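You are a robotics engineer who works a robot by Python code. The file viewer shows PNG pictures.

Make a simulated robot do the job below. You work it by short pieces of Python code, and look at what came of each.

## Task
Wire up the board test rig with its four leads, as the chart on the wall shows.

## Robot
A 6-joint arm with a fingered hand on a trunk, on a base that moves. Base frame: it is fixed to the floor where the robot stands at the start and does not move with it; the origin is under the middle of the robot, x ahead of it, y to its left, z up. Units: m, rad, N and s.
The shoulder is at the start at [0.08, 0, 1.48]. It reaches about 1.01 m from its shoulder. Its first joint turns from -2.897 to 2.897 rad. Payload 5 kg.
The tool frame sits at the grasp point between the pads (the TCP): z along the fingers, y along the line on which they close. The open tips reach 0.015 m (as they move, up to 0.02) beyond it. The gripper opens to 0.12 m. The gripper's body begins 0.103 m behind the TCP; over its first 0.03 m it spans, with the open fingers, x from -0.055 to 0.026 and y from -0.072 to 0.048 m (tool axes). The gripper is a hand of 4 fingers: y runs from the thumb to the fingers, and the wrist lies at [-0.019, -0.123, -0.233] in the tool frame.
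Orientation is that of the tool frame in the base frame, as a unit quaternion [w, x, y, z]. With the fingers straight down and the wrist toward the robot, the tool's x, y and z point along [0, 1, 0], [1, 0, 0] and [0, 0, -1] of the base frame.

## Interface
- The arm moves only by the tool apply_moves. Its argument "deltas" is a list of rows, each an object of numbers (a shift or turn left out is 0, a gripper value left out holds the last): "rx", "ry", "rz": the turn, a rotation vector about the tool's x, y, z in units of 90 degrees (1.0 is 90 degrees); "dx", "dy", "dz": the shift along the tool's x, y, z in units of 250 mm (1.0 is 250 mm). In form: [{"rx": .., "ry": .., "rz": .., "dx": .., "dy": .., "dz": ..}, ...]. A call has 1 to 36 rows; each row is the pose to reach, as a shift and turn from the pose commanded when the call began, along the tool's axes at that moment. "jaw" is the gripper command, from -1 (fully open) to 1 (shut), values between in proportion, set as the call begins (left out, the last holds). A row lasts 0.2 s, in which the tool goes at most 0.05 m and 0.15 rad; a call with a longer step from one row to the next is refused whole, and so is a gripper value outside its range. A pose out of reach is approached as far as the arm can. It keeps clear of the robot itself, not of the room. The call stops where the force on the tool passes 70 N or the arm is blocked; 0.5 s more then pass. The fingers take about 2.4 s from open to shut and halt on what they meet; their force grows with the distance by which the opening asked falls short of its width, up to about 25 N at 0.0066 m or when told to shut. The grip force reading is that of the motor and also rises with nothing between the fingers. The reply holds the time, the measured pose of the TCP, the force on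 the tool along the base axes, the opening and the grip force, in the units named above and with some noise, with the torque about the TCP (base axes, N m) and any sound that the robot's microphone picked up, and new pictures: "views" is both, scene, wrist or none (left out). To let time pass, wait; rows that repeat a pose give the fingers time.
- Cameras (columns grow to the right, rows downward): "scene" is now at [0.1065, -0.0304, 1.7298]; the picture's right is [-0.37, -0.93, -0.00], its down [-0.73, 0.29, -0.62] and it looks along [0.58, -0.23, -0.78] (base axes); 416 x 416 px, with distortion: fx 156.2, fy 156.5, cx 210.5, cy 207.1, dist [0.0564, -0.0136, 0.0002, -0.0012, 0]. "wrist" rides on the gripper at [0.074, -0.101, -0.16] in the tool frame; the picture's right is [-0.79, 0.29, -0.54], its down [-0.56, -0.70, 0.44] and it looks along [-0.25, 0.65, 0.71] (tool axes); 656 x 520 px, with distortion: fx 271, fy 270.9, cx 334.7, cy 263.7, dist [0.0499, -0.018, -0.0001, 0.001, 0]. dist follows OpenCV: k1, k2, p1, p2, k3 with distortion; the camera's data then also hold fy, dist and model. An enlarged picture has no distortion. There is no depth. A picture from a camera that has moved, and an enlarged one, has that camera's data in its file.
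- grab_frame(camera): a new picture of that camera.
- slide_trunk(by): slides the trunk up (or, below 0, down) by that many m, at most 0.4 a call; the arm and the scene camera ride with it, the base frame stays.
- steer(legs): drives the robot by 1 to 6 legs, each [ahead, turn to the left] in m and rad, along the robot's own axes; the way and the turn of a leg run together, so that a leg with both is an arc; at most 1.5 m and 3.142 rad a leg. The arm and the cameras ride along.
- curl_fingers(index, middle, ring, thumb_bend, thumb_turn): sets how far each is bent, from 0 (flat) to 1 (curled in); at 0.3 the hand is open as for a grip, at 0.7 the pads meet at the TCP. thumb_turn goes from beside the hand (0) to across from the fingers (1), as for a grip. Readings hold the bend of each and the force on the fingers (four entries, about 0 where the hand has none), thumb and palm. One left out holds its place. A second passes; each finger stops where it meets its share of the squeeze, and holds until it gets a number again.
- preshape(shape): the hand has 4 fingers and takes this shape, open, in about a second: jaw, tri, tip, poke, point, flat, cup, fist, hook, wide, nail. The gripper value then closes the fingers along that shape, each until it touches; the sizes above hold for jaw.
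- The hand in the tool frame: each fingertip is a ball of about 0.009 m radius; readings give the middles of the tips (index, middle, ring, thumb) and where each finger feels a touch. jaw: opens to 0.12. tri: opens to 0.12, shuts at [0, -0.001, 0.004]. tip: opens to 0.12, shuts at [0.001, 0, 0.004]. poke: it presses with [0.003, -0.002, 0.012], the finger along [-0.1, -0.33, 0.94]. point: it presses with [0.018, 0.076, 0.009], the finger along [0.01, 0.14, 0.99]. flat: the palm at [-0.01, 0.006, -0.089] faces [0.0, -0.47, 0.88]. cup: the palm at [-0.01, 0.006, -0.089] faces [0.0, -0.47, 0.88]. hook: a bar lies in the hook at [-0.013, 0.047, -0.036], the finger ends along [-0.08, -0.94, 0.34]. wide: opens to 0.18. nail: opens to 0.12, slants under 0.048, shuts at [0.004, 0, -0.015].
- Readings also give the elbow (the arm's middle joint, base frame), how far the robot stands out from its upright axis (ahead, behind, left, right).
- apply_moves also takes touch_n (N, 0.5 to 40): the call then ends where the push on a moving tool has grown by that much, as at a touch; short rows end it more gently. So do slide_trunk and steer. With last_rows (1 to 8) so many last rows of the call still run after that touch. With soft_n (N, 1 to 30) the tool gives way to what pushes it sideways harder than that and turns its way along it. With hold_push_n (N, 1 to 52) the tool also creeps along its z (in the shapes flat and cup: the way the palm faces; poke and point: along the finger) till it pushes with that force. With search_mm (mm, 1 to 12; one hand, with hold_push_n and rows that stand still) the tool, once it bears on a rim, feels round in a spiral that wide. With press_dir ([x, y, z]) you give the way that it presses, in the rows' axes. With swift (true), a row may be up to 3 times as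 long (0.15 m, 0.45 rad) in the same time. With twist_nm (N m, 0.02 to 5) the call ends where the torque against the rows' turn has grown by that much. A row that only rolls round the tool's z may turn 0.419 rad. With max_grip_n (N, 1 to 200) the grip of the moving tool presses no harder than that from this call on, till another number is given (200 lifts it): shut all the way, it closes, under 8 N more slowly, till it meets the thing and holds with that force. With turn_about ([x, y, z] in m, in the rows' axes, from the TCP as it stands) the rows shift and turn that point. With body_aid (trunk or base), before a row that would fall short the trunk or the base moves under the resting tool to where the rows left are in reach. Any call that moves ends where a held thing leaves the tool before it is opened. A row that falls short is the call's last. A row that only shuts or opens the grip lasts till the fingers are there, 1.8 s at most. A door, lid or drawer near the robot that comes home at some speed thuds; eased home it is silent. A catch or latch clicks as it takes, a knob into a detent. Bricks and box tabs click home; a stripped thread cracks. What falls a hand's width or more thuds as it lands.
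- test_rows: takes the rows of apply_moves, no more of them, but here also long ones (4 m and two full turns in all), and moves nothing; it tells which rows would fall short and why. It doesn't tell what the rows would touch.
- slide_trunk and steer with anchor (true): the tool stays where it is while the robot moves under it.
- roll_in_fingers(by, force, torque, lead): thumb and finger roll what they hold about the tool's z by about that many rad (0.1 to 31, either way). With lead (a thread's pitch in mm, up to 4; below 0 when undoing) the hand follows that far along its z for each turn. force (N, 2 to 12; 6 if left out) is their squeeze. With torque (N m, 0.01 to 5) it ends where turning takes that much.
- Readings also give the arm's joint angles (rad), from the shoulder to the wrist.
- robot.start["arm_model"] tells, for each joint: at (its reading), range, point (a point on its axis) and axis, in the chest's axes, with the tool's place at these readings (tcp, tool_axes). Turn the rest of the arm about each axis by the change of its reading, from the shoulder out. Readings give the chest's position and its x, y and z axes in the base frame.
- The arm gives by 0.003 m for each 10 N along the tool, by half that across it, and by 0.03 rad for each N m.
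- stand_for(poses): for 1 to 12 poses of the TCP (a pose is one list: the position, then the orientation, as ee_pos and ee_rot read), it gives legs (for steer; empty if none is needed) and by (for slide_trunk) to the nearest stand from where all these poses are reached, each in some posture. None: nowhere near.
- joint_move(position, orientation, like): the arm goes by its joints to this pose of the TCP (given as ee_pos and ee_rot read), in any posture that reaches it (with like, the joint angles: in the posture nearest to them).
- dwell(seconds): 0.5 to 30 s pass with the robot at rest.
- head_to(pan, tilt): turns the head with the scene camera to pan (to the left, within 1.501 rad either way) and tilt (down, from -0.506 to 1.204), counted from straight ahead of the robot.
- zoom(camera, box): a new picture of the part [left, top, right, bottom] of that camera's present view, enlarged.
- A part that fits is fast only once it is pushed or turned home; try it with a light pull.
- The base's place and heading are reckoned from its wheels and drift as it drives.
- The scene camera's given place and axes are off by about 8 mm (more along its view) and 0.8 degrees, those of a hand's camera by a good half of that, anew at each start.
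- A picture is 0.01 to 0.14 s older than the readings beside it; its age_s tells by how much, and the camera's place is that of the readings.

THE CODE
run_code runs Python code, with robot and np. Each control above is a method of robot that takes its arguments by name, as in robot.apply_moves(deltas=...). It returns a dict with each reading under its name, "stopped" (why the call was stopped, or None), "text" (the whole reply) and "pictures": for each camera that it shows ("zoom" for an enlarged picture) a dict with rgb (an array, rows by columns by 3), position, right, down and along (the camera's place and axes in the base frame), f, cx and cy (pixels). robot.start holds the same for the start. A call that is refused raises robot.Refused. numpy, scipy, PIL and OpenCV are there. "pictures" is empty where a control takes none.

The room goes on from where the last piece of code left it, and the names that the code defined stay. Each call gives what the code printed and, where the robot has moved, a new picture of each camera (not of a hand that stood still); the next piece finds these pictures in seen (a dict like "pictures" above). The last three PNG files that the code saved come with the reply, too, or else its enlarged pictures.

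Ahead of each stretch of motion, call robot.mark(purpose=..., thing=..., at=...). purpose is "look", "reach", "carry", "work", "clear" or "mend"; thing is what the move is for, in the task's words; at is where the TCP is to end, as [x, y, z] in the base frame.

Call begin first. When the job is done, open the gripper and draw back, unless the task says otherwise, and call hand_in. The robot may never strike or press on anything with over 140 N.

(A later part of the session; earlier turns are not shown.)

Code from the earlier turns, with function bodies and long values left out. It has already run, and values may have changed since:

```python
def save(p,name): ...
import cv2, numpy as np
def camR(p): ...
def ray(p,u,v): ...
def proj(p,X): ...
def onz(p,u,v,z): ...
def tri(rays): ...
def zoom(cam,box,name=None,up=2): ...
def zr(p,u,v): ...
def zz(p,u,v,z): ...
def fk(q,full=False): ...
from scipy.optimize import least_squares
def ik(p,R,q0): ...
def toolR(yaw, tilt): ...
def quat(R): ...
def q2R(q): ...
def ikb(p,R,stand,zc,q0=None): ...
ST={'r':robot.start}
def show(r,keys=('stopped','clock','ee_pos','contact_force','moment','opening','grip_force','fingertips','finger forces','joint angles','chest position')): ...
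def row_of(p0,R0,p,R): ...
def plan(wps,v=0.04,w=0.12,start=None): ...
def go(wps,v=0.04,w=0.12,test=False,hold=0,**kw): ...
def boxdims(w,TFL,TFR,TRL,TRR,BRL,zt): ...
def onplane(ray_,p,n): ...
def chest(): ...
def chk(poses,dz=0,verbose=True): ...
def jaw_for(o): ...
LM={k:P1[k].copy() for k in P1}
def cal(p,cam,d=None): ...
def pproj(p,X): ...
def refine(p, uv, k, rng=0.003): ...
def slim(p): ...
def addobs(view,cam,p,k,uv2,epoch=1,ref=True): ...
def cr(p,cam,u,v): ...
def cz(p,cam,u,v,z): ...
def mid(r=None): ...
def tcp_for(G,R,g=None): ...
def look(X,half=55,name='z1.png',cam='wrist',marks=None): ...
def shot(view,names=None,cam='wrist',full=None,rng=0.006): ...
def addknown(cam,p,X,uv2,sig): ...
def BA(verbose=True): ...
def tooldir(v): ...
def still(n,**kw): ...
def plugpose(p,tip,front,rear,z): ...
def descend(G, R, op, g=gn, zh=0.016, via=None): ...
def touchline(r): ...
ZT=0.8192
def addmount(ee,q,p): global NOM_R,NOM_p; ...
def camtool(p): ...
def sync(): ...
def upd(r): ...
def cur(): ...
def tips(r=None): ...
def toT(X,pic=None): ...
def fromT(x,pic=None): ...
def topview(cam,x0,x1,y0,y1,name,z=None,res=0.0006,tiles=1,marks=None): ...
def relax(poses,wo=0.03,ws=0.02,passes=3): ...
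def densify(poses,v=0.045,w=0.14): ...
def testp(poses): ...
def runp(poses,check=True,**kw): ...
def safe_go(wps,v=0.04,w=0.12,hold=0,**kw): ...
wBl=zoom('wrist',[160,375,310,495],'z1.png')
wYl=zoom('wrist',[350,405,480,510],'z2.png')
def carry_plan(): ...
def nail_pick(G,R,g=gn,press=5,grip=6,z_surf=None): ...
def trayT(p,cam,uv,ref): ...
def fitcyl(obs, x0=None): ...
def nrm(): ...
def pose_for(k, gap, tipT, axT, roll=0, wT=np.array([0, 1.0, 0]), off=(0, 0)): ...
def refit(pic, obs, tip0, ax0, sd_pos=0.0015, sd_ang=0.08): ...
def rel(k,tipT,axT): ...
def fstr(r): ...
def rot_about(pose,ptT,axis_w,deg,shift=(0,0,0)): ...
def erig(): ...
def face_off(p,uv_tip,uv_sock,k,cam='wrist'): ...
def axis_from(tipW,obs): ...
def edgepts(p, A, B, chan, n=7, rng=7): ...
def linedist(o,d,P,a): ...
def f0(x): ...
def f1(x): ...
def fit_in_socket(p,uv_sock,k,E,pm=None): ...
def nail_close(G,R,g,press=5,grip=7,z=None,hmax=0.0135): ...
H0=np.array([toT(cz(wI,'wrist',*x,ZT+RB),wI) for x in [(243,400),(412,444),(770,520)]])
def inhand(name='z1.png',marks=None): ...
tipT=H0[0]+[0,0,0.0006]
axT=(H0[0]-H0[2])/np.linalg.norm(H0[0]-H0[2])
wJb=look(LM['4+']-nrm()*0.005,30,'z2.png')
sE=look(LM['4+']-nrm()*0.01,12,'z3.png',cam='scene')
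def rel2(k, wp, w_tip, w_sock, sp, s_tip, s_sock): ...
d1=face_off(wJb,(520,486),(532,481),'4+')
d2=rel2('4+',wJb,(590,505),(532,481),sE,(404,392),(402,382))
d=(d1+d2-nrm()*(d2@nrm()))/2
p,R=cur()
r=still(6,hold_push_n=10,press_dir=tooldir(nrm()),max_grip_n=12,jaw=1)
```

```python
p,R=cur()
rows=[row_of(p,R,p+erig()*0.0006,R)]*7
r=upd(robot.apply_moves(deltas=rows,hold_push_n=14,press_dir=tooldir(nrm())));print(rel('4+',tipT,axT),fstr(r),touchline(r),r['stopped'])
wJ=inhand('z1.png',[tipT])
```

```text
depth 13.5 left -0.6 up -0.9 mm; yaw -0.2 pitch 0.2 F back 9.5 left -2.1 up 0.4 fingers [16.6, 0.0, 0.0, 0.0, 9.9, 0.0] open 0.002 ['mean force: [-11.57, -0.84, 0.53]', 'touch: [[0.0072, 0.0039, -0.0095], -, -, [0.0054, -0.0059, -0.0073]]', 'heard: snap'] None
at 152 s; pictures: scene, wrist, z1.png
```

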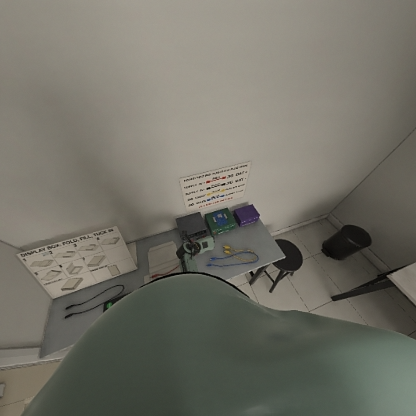

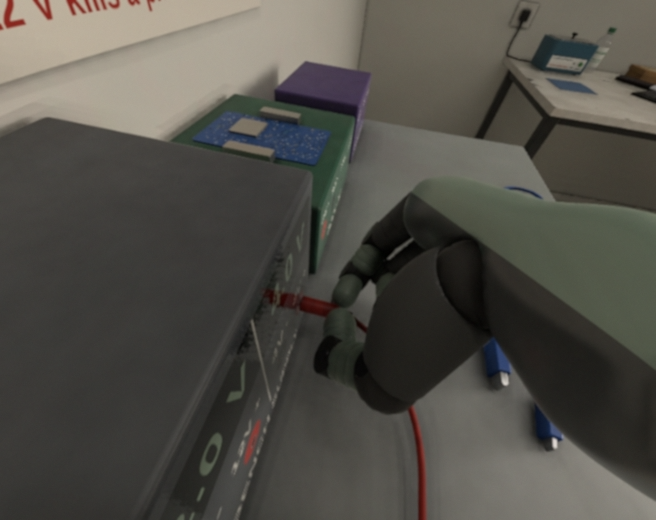

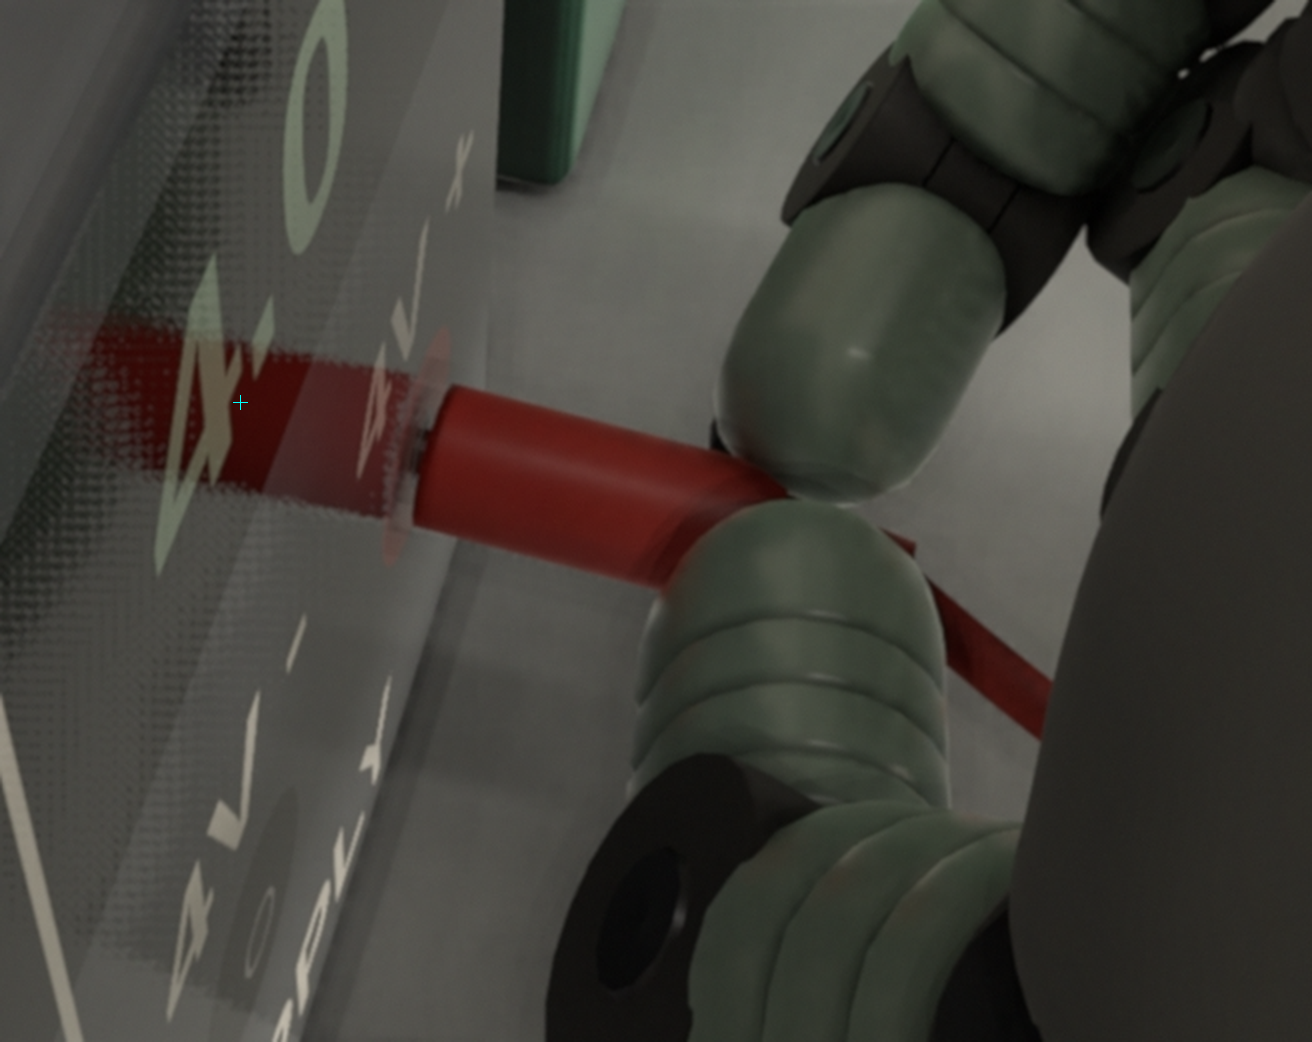

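```python
r=still(3,hold_push_n=14,press_dir=tooldir(nrm()));print(rel('4+',tipT,axT),fstr(r),touchline(r),r['stopped'])
wJ=inhand('z1.png')
r=still(6,hold_push_n=2.5,press_dir=tooldir(-nrm()));print(rel('4+',tipT,axT),fstr(r),touchline(r),r['stopped'])
wJ=inhand('z2.png')
```

```text
depth 15.2 left -0.8 up -1.0 mm; yaw -0.3 pitch 0.1 F back 12.4 left -2.5 up 0.0 fingers [17.9, 0.0, 0.1, 0.0, 9.6, 0.1] open 0.002 ['mean force: [-11.04, -1.34, 0.42]', 'touch: [[0.0074, 0.0044, -0.0097], -, -, [0.0049, -0.0061, -0.0078]]'] None
depth 11.8 left 0.7 up -0.3 mm; yaw 0.1 pitch 0.2 F back -2.9 left -1.1 up -1.3 fingers [10.3, 0.0, 0.1, 0.0, 8.8, 0.0] open 0.0009 ['mean force: [1.24, -1.78, -0.81]', 'touch: [[0.0092, 0.0038, -0.0067], -, -, [0.0079, -0.006, -0.0082]]'] None
at 154 s; pictures: scene, wrist, z1.png, z2.png
```

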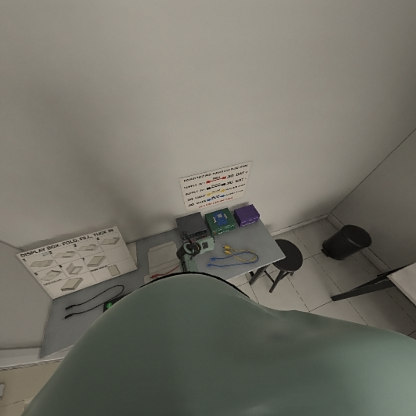

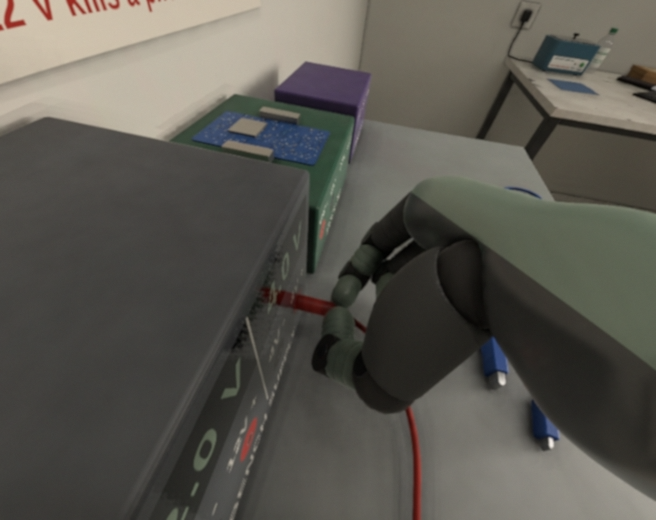

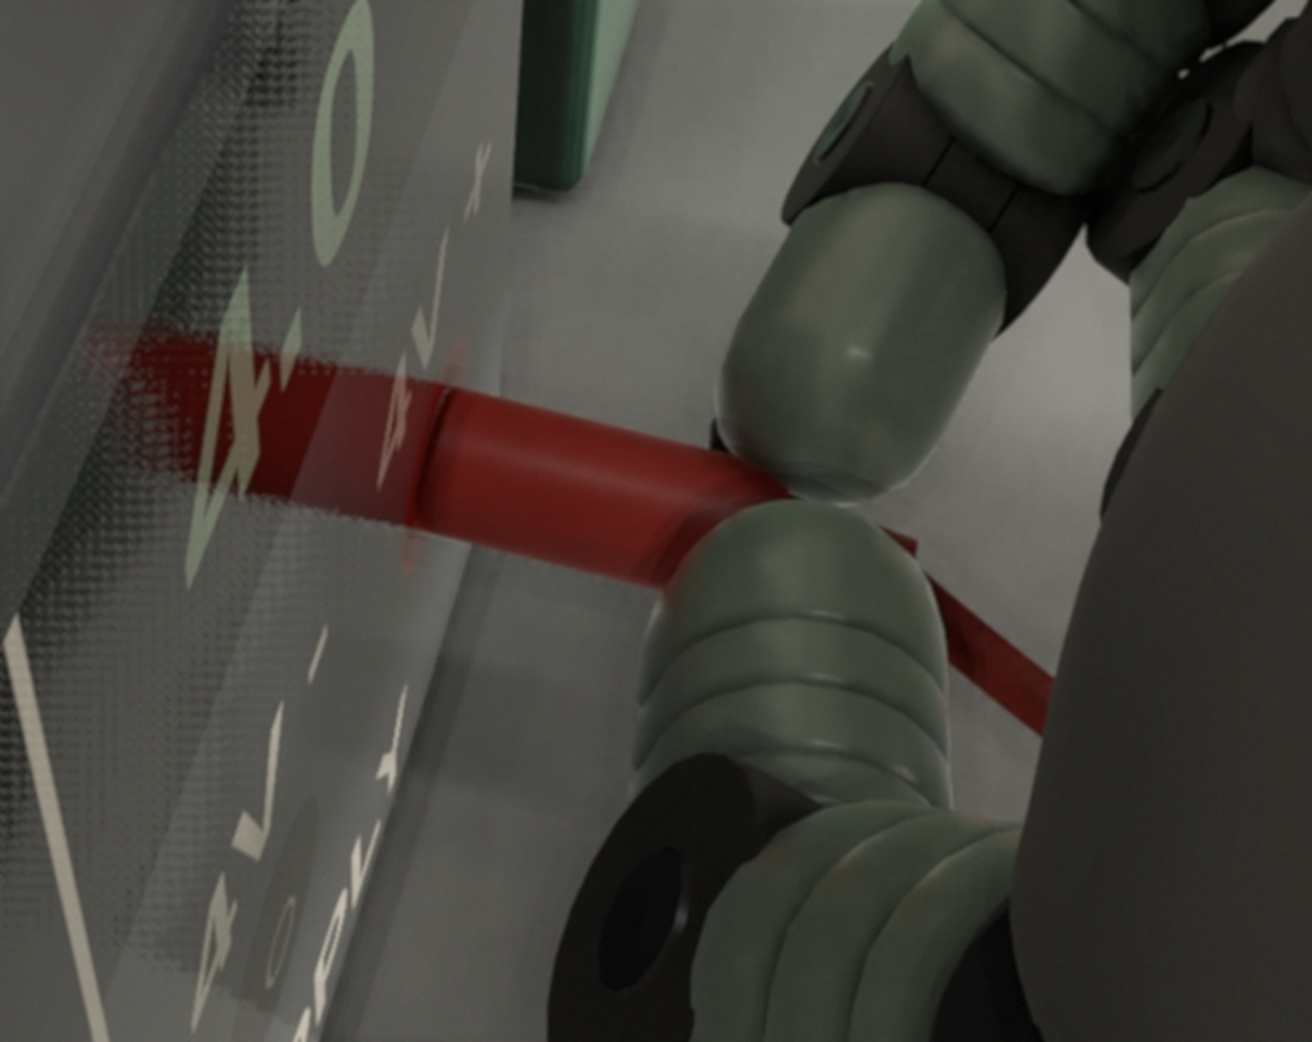

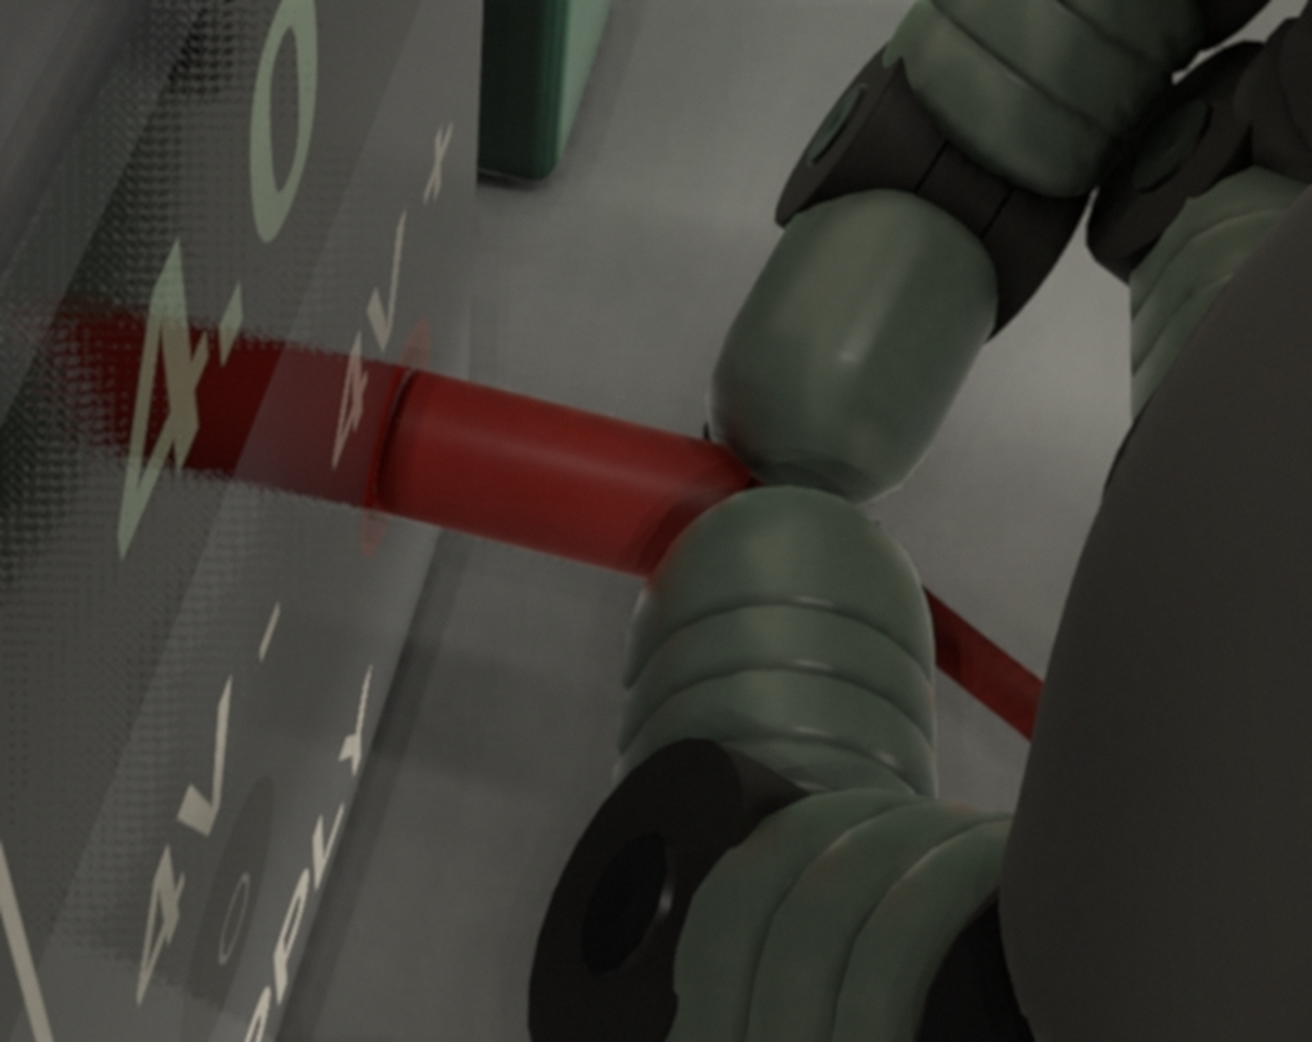

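```python
def boxfit(obs,x0,fixed=None):
    # obs: (pic,cam,uv,(f,l,u)) with f,l = +-1 (front, left), u = 0/1 ; x = cx,cy,yaw,len,wid,h
    def corner(x,c):
        a=np.array([np.cos(x[2]),np.sin(x[2]),0]);l=np.array([-a[1],a[0],0])
        return np.array([x[0],x[1],ZT])+a*c[0]*x[3]/2+l*c[1]*x[4]/2+np.array([0,0,c[2]*x[5]])
    rs=[(cr(p,cam,*uv),c,0.0003 if cam=='wrist' else 0.0008) for p,cam,uv,c in obs]
    def f(x):
        r=[]
        for (o,d),c,sg in rs: r+=list(np.cross(corner(x,c)-o,d)/sg)
        if fixed is not None: r+=list((x[3:]-fixed)/0.0002)
        return np.array(r)
    s=least_squares(f,x0,x_scale=[.001,.001,.03,.001,.001,.001]);x=s.x
    print('centre',x[:2],'yaw',np.degrees(x[2]).round(1),'len,wid,h',(x[3:]*1e3).round(1),'rms',np.sqrt(np.mean(s.fun**2)).round(2));return x
W_='wrist'
b1=boxfit([(wBl,W_,(770,287),(1,1,1)),(wBl,W_,(860,181),(1,-1,1)),(wBl,W_,(1115,405),(-1,-1,1)),(wBl,W_,(1034,528),(-1,1,1)),(wBl,W_,(743,322),(1,1,0)),(wBl,W_,(987,543),(-1,1,0))],[0.68,-0.54,1.4,.025,.009,.015])
b2=boxfit([(wBl,W_,(103,350),(1,1,1)),(wBl,W_,(222,248),(1,-1,1)),(wBl,W_,(452,545),(-1,-1,1)),(wBl,W_,(337,663),(-1,1,1))],[0.66,-0.5,1.2,.025,.008,.012],fixed=[0.026,0.0085,0.012])
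y1=boxfit([(wYl,W_,(617,293),(1,1,1)),(wYl,W_,(703,210),(1,-1,1)),(wYl,W_,(905,565),(-1,-1,1)),(wYl,W_,(812,660),(-1,1,1)),(wYl,W_,(511,298),(1,1,0)),(wYl,W_,(697,657),(-1,1,0))],[0.72,-0.655,1.0,.025,.011,.014])
print('blade b1',[cz(wBl,W_,*u,ZT+0.013) for u in [(716,200),(752,147),(728,147),(790,263),(828,207)]])
print('blade b2',[cz(wBl,W_,*u,ZT+0.010) for u in [(105,260),(131,223),(103,225),(143,309),(176,281)]])
print('blade y1',[cz(wYl,W_,*u,ZT+0.0125) for u in [(620,280),(682,220)]],'y2',[cz(wYl,W_,*u,ZT+0.0125) for u in [(313,488),(392,425),(335,420),(386,662),(470,595)]])
```

```text
centre [ 0.6815 -0.5401] yaw 80.6 len,wid,h [25.1  9.3 15.2] rms 0.31
centre [ 0.657  -0.5041] yaw 72.8 len,wid,h [25.8  8.5 12. ] rms 0.5
centre [ 0.7169 -0.6557] yaw 54.3 len,wid,h [25.8 11.  13.6] rms 0.41
blade b1 [array([ 0.6825, -0.5201,  0.8322]), array([ 0.6867, -0.5203,  0.8322]), array([ 0.6859, -0.5188,  0.8322]), array([ 0.6815, -0.5272,  0.8322]), array([ 0.6859, -0.5275,  0.8322])]
blade b2 [array([ 0.6611, -0.487 ,  0.8292]), array([ 0.6636, -0.4868,  0.8292]), array([ 0.6627, -0.4854,  0.8292]), array([ 0.6599, -0.4911,  0.8292]), array([ 0.6621, -0.4917,  0.8292])]
blade y1 [array([ 0.7212, -0.6431,  0.8317]), array([ 0.7276, -0.6473,  0.8317])] y2 [array([ 0.6976, -0.6229,  0.8317]), array([ 0.7038, -0.6276,  0.8317]), array([ 0.7021, -0.6233,  0.8317]), array([ 0.6906, -0.6311,  0.8317]), array([ 0.697 , -0.6362,  0.8317])]
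at 154 s; pictures: none, as the robot has not moved
```

```python
def adir(yaw): return np.array([np.cos(np.radians(yaw)),np.sin(np.radians(yaw)),0])
def ldir(yaw): return np.array([-np.sin(np.radians(yaw)),np.cos(np.radians(yaw)),0])
def release(op=0.018,back=0.012,up=0.04):
    p,R=cur();r=still(2,jaw=jaw_for(op),max_grip_n=200)
    return [(p-nrm()*back*0.4+[0,0,up*0.4],R),(p-nrm()*back+[0,0,up],R)]
robot.mark(purpose='clear',thing='red plug in SUPPLY 4V+',at=[float(x) for x in cur()[0]+[-0.015,0,0.04]])
wp=release()
print(ST['r']['opening'])
yb=80.6;Cb=np.array([0.6815,-0.5401,0]);Rb_=toolR(yb,28)
thumb_o=np.array([0.0025,-0.027,-0.0168])   # thumb ball at an opening of about 34 mm
Tstart=Cb+ldir(yb)*(0.0047+0.004+0.0075)-adir(yb)*0.005
Pst=tcp_for(Tstart+[0,0,ZT+0.0243],Rb_,thumb_o)
r=safe_go(wp,v=0.02)
robot.mark(purpose='reach',thing='blue lead, wide plug',at=[float(x) for x in Pst])
wp=[([0.745,-0.55,0.95],toolR(30,28)),(Pst+[0,0,0.14],Rb_)]
chk(plan(wp));chk(plan(wp+[(Pst+[0,0,0.11],Rb_)]))
r=safe_go(wp,jaw=jaw_for(0.034))
r=upd(robot.slide_trunk(by=-0.11));show(r,('ee_pos','opening','fingertips','joint angles','chest position'))
shot('w14',names=['12+','4-','B+','B-'],rng=0.004)
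wI=look(Cb+[0,0,0.83],70,'z1.png')
tv=topview('scene',0.52,0.92,-0.98,-0.33,'z2.png',res=0.0006,tiles=2)
```

```text
0.0185
n 15 worst 0.0 min [ 0.08 -0.26  1.62 -0.72 -1.52 -0.56] max [ 0.9  -0.07  1.94  0.76 -0.88  1.91] end [ 0.9  -0.07  1.81  0.76 -1.52 -0.56]
n 16 worst 0.0 min [ 0.08 -0.26  1.62 -0.72 -1.49 -0.62] max [ 0.9  -0.07  1.94  0.77 -0.88  1.91] end [ 0.9  -0.07  1.72  0.77 -1.46 -0.62]
ee_pos : [0.6935, -0.5416, 0.8599]
opening : 0.0333
fingertips : [[0.0034, 0.0263, -0.0138], [-0.0122, -0.004, -0.0556], [-0.0326, -0.0087, -0.0664], [0.0032, -0.0274, -0.0157]]
joint angles : [0.894, -0.068, 0.0, 1.812, 0.759, -1.522, -0.552]
chest position : [0.2619, -0.3608, 1.4445]
w14 {'12+': (0.96, 0.0003, [1.5, -0.1]), '4-': (0.96, 0.0003, [1.6, -0.1]), 'B+': (0.75, 0.0042, [-0.3, 19.0]), 'B-': (-0.46, 0.0057, [34.1, -12.4])}
at 162 s; pictures: scene, wrist, z1.png, z2.png
```

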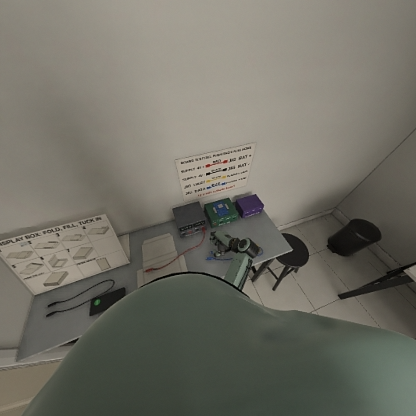

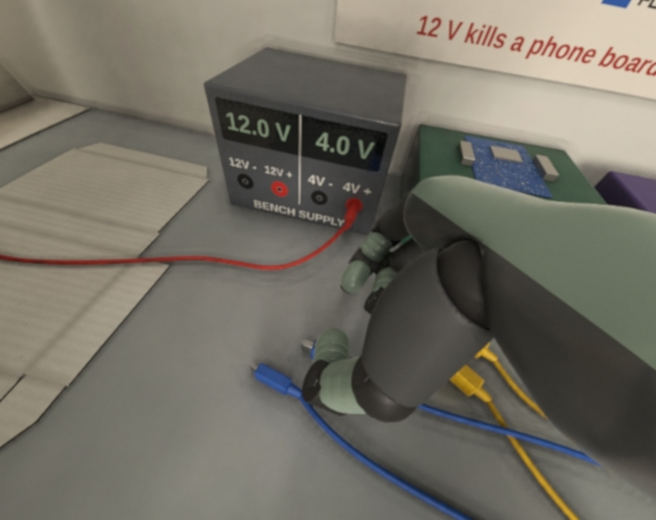

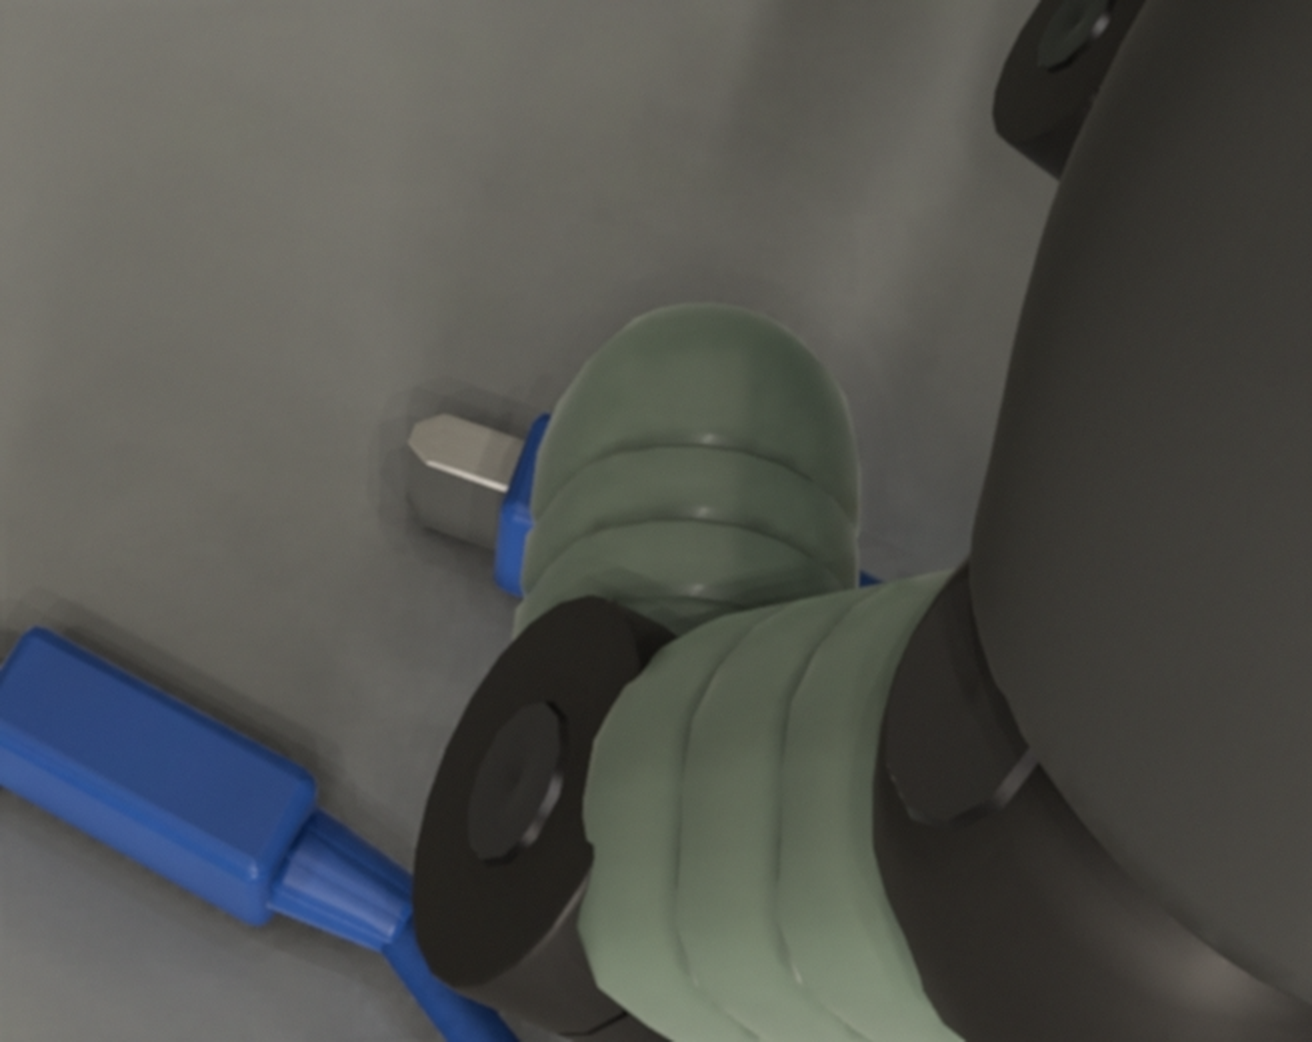

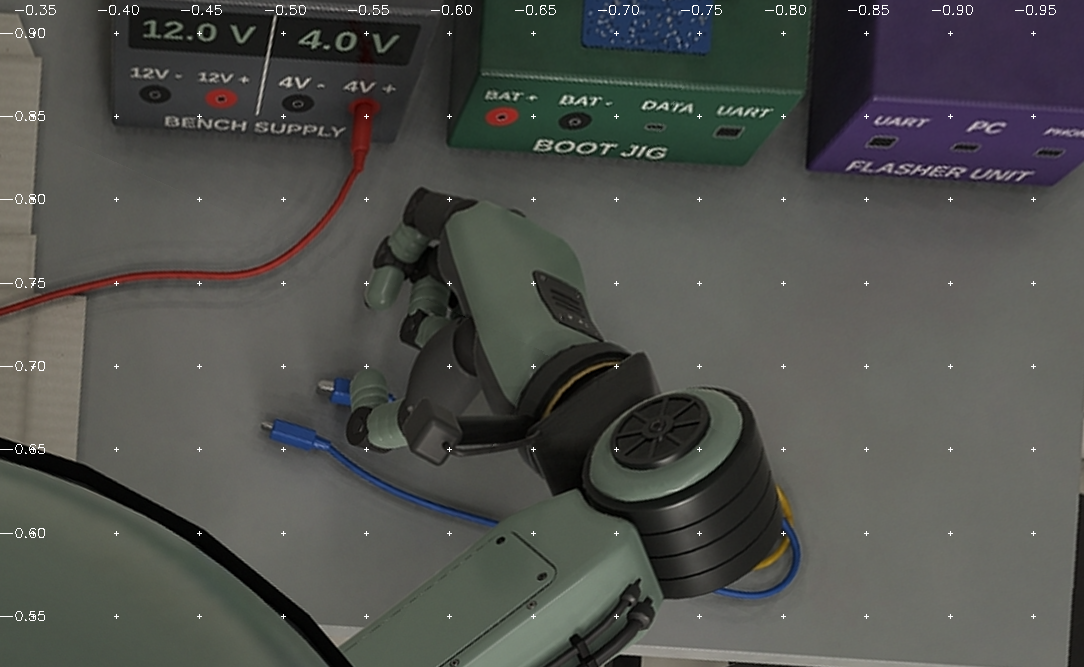

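```python
def topple(C,yaw,wid,h,R,finger=3,sgn=-1,travel=0.016,back=0.005,zc=None):
    # push the top edge with the thumb (finger 3) toward the index side, or with the index (0) toward the thumb
    tip=np.array(ST['r']['fingertips'][finger]);l=ldir(yaw)*(1 if finger==3 else -1)
    z=ZT+(h+0.009 if zc is None else zc)
    S0=np.array([C[0],C[1],0])+l*(wid/2+0.004+0.0075)-adir(yaw)*back+[0,0,z]
    P0_=tcp_for(S0,R,tip)
    robot.mark(purpose='work',thing='lay the plug flat',at=[float(x) for x in P0_-l*(0.004+travel)])
    r=safe_go([(P0_+[0,0,0.012],R),(P0_,R)],v=0.012);print(tips()[[0,3]],r['contact_force'],r['finger forces'])
    r=safe_go([(P0_-l*(0.004+travel),R)],v=0.005,touch_n=4);print(tips()[[0,3]],r['contact_force'],r['finger forces'])
    return r
r=topple(Cb,yb,0.0094,0.0152,Rb_,travel=0.013)
wI=look(Cb+[0.012,0,0.825],70,'z1.png')
```

```text
[[ 0.7185 -0.5486  0.8419]
 [ 0.6653 -0.5411  0.8439]] [0.5, 0.3, 0.3] [0.0, 0.0, 0.0, 0.1, 0.0, 0.0]
[[ 0.734  -0.5553  0.8411]
 [ 0.6809 -0.5474  0.8426]] [-0.9, 0.2, 1.0] [0.1, 0.0, 0.0, 0.0, 0.1, 0.1]
at 165 s; pictures: scene, wrist, z1.png
```

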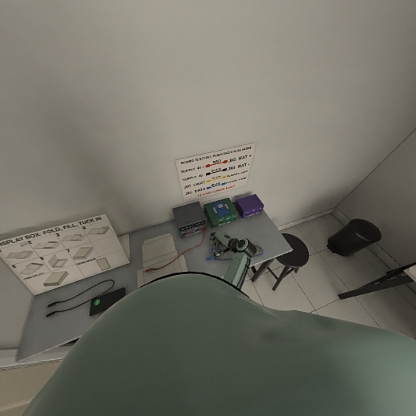

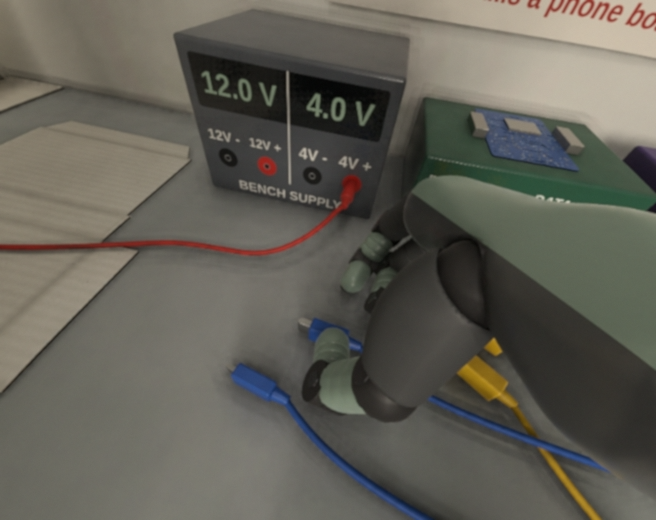

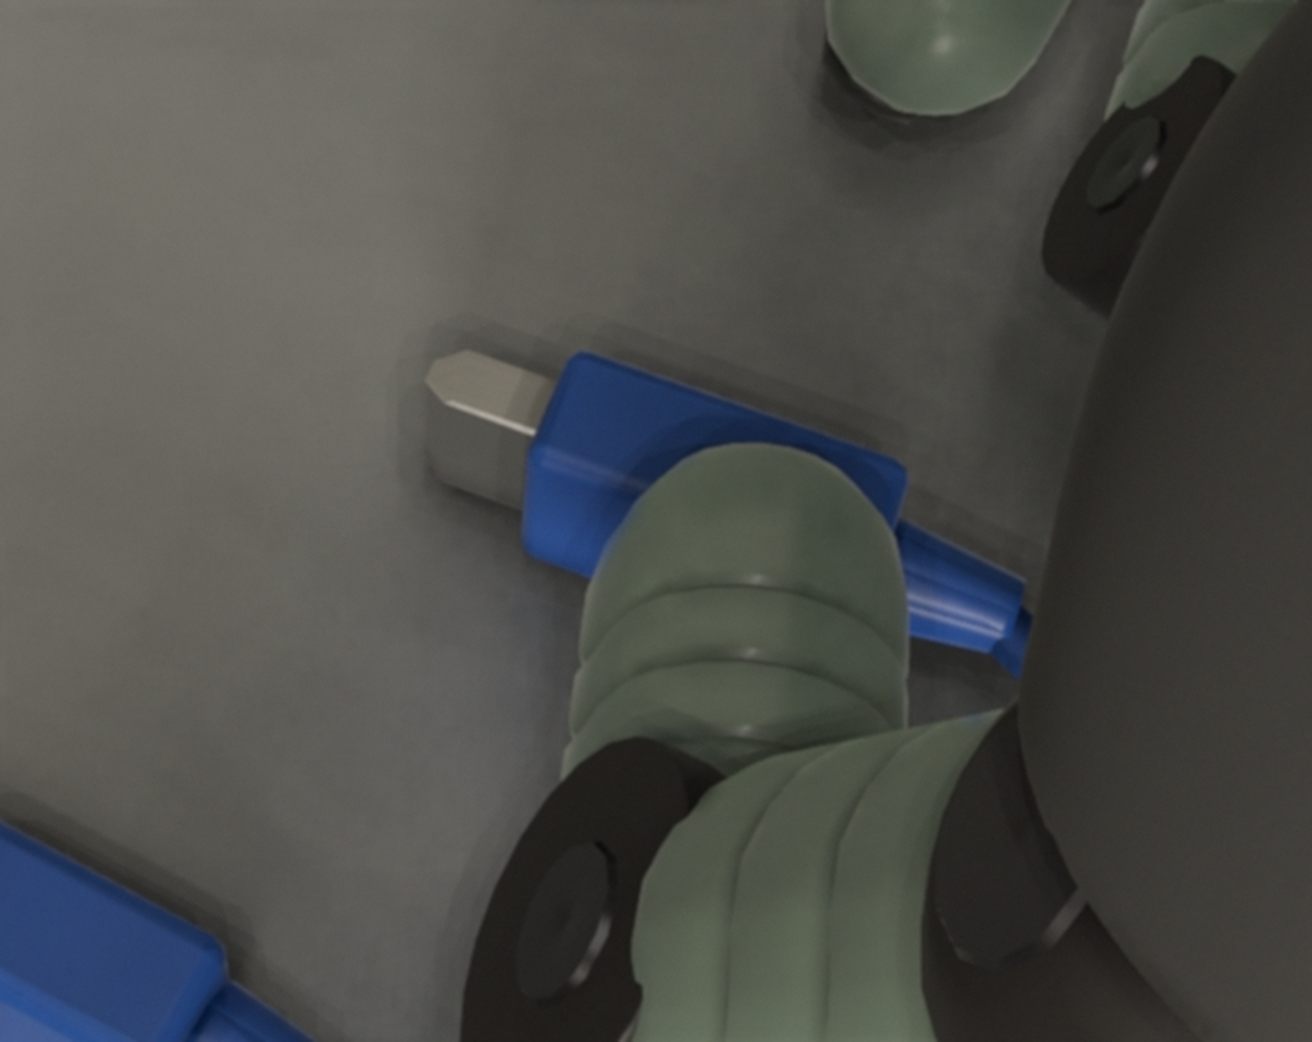

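```python
print(cur())
print(tips())
import time
```

```text
(array([ 0.7087, -0.5475,  0.8273]), array([[ 0.1483,  0.9858,  0.0792],
       [ 0.8698, -0.1681,  0.4638],
       [ 0.4706,  0.0001, -0.8824]]))
[[ 0.734  -0.5553  0.8411]
 [ 0.6985 -0.5832  0.8706]
 [ 0.69   -0.6052  0.8705]
 [ 0.6809 -0.5474  0.8426]]
at 165 s; pictures: none, as the robot has not moved
```

```python
r=robot.grab_frame(camera='scene'); from PIL import Image
Image.fromarray(r['pictures']['scene']['rgb']).resize((1040,1040),Image.LANCZOS).save('s.png')
r=robot.grab_frame(camera='wrist')
Image.fromarray(r['pictures']['wrist']['rgb']).resize((1312,1040),Image.LANCZOS).save('w.png')
```

```text
at 165 s; pictures: s.png, w.png
```

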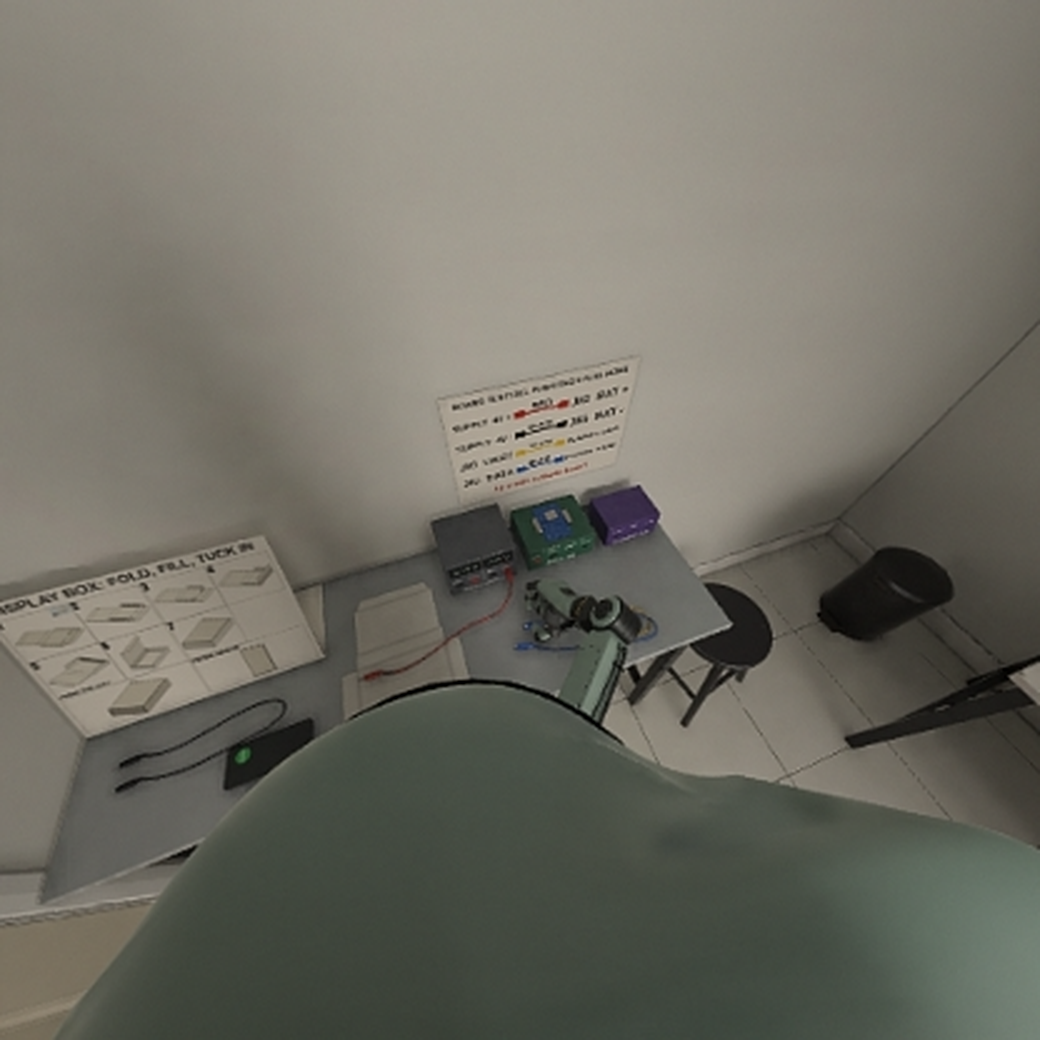

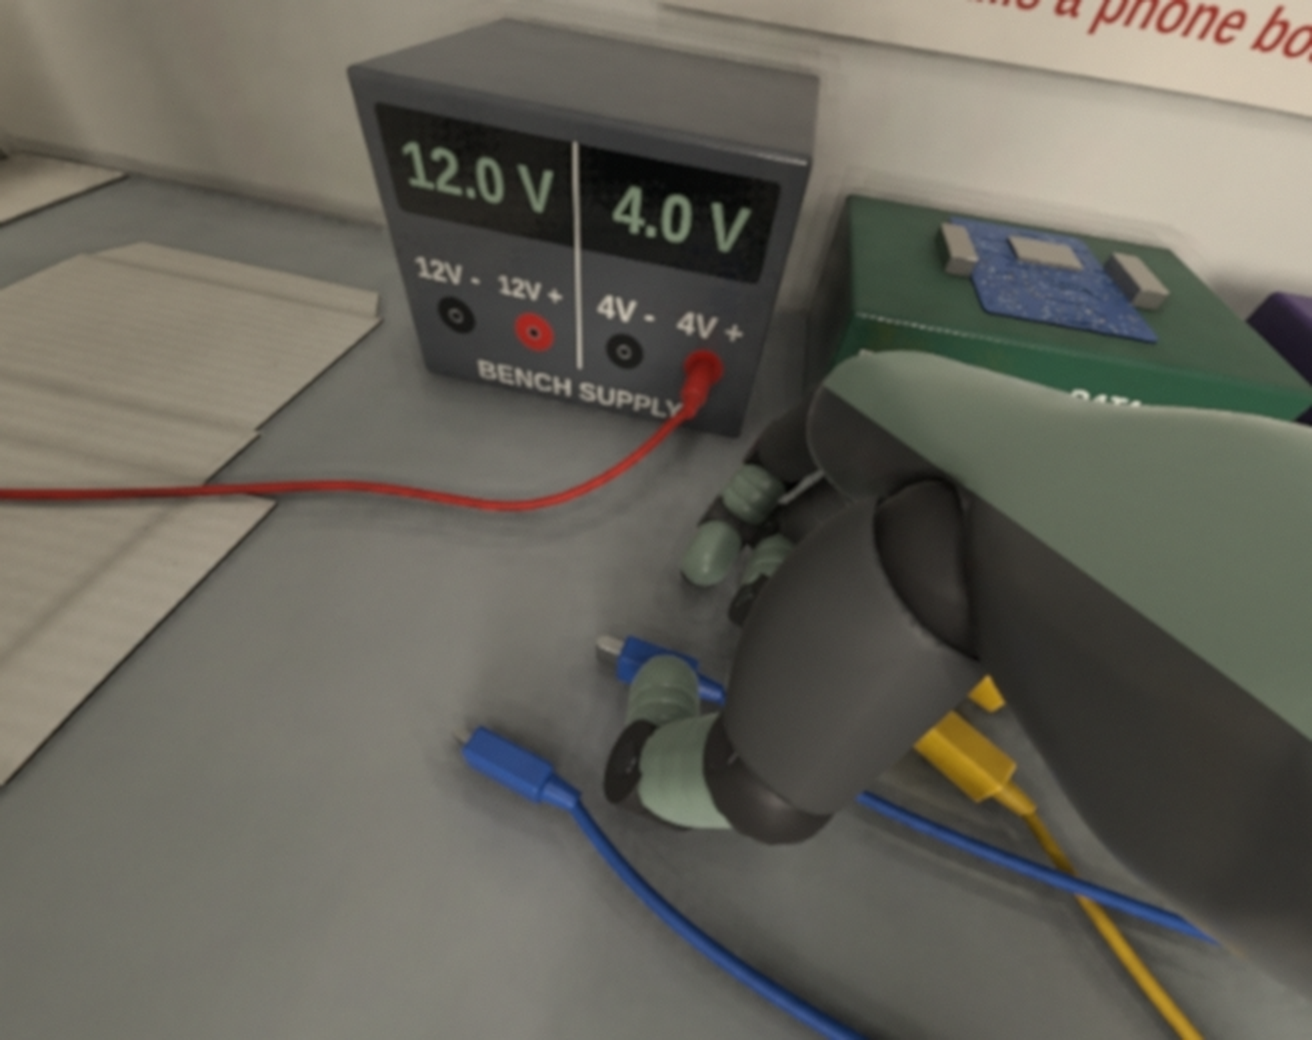

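```python
wA=zoom('wrist',[215,290,395,430],'z1.png')
sA=look(np.array([0.81,-0.82,0.857]),half=35,name='z2.png',cam='scene')
sB=topview('scene',0.52,0.86,-1.0,-0.42,'z3.png',res=0.0005,tiles=2)
```

```text
at 165 s; pictures: z1.png, z2.png, z3.png
```

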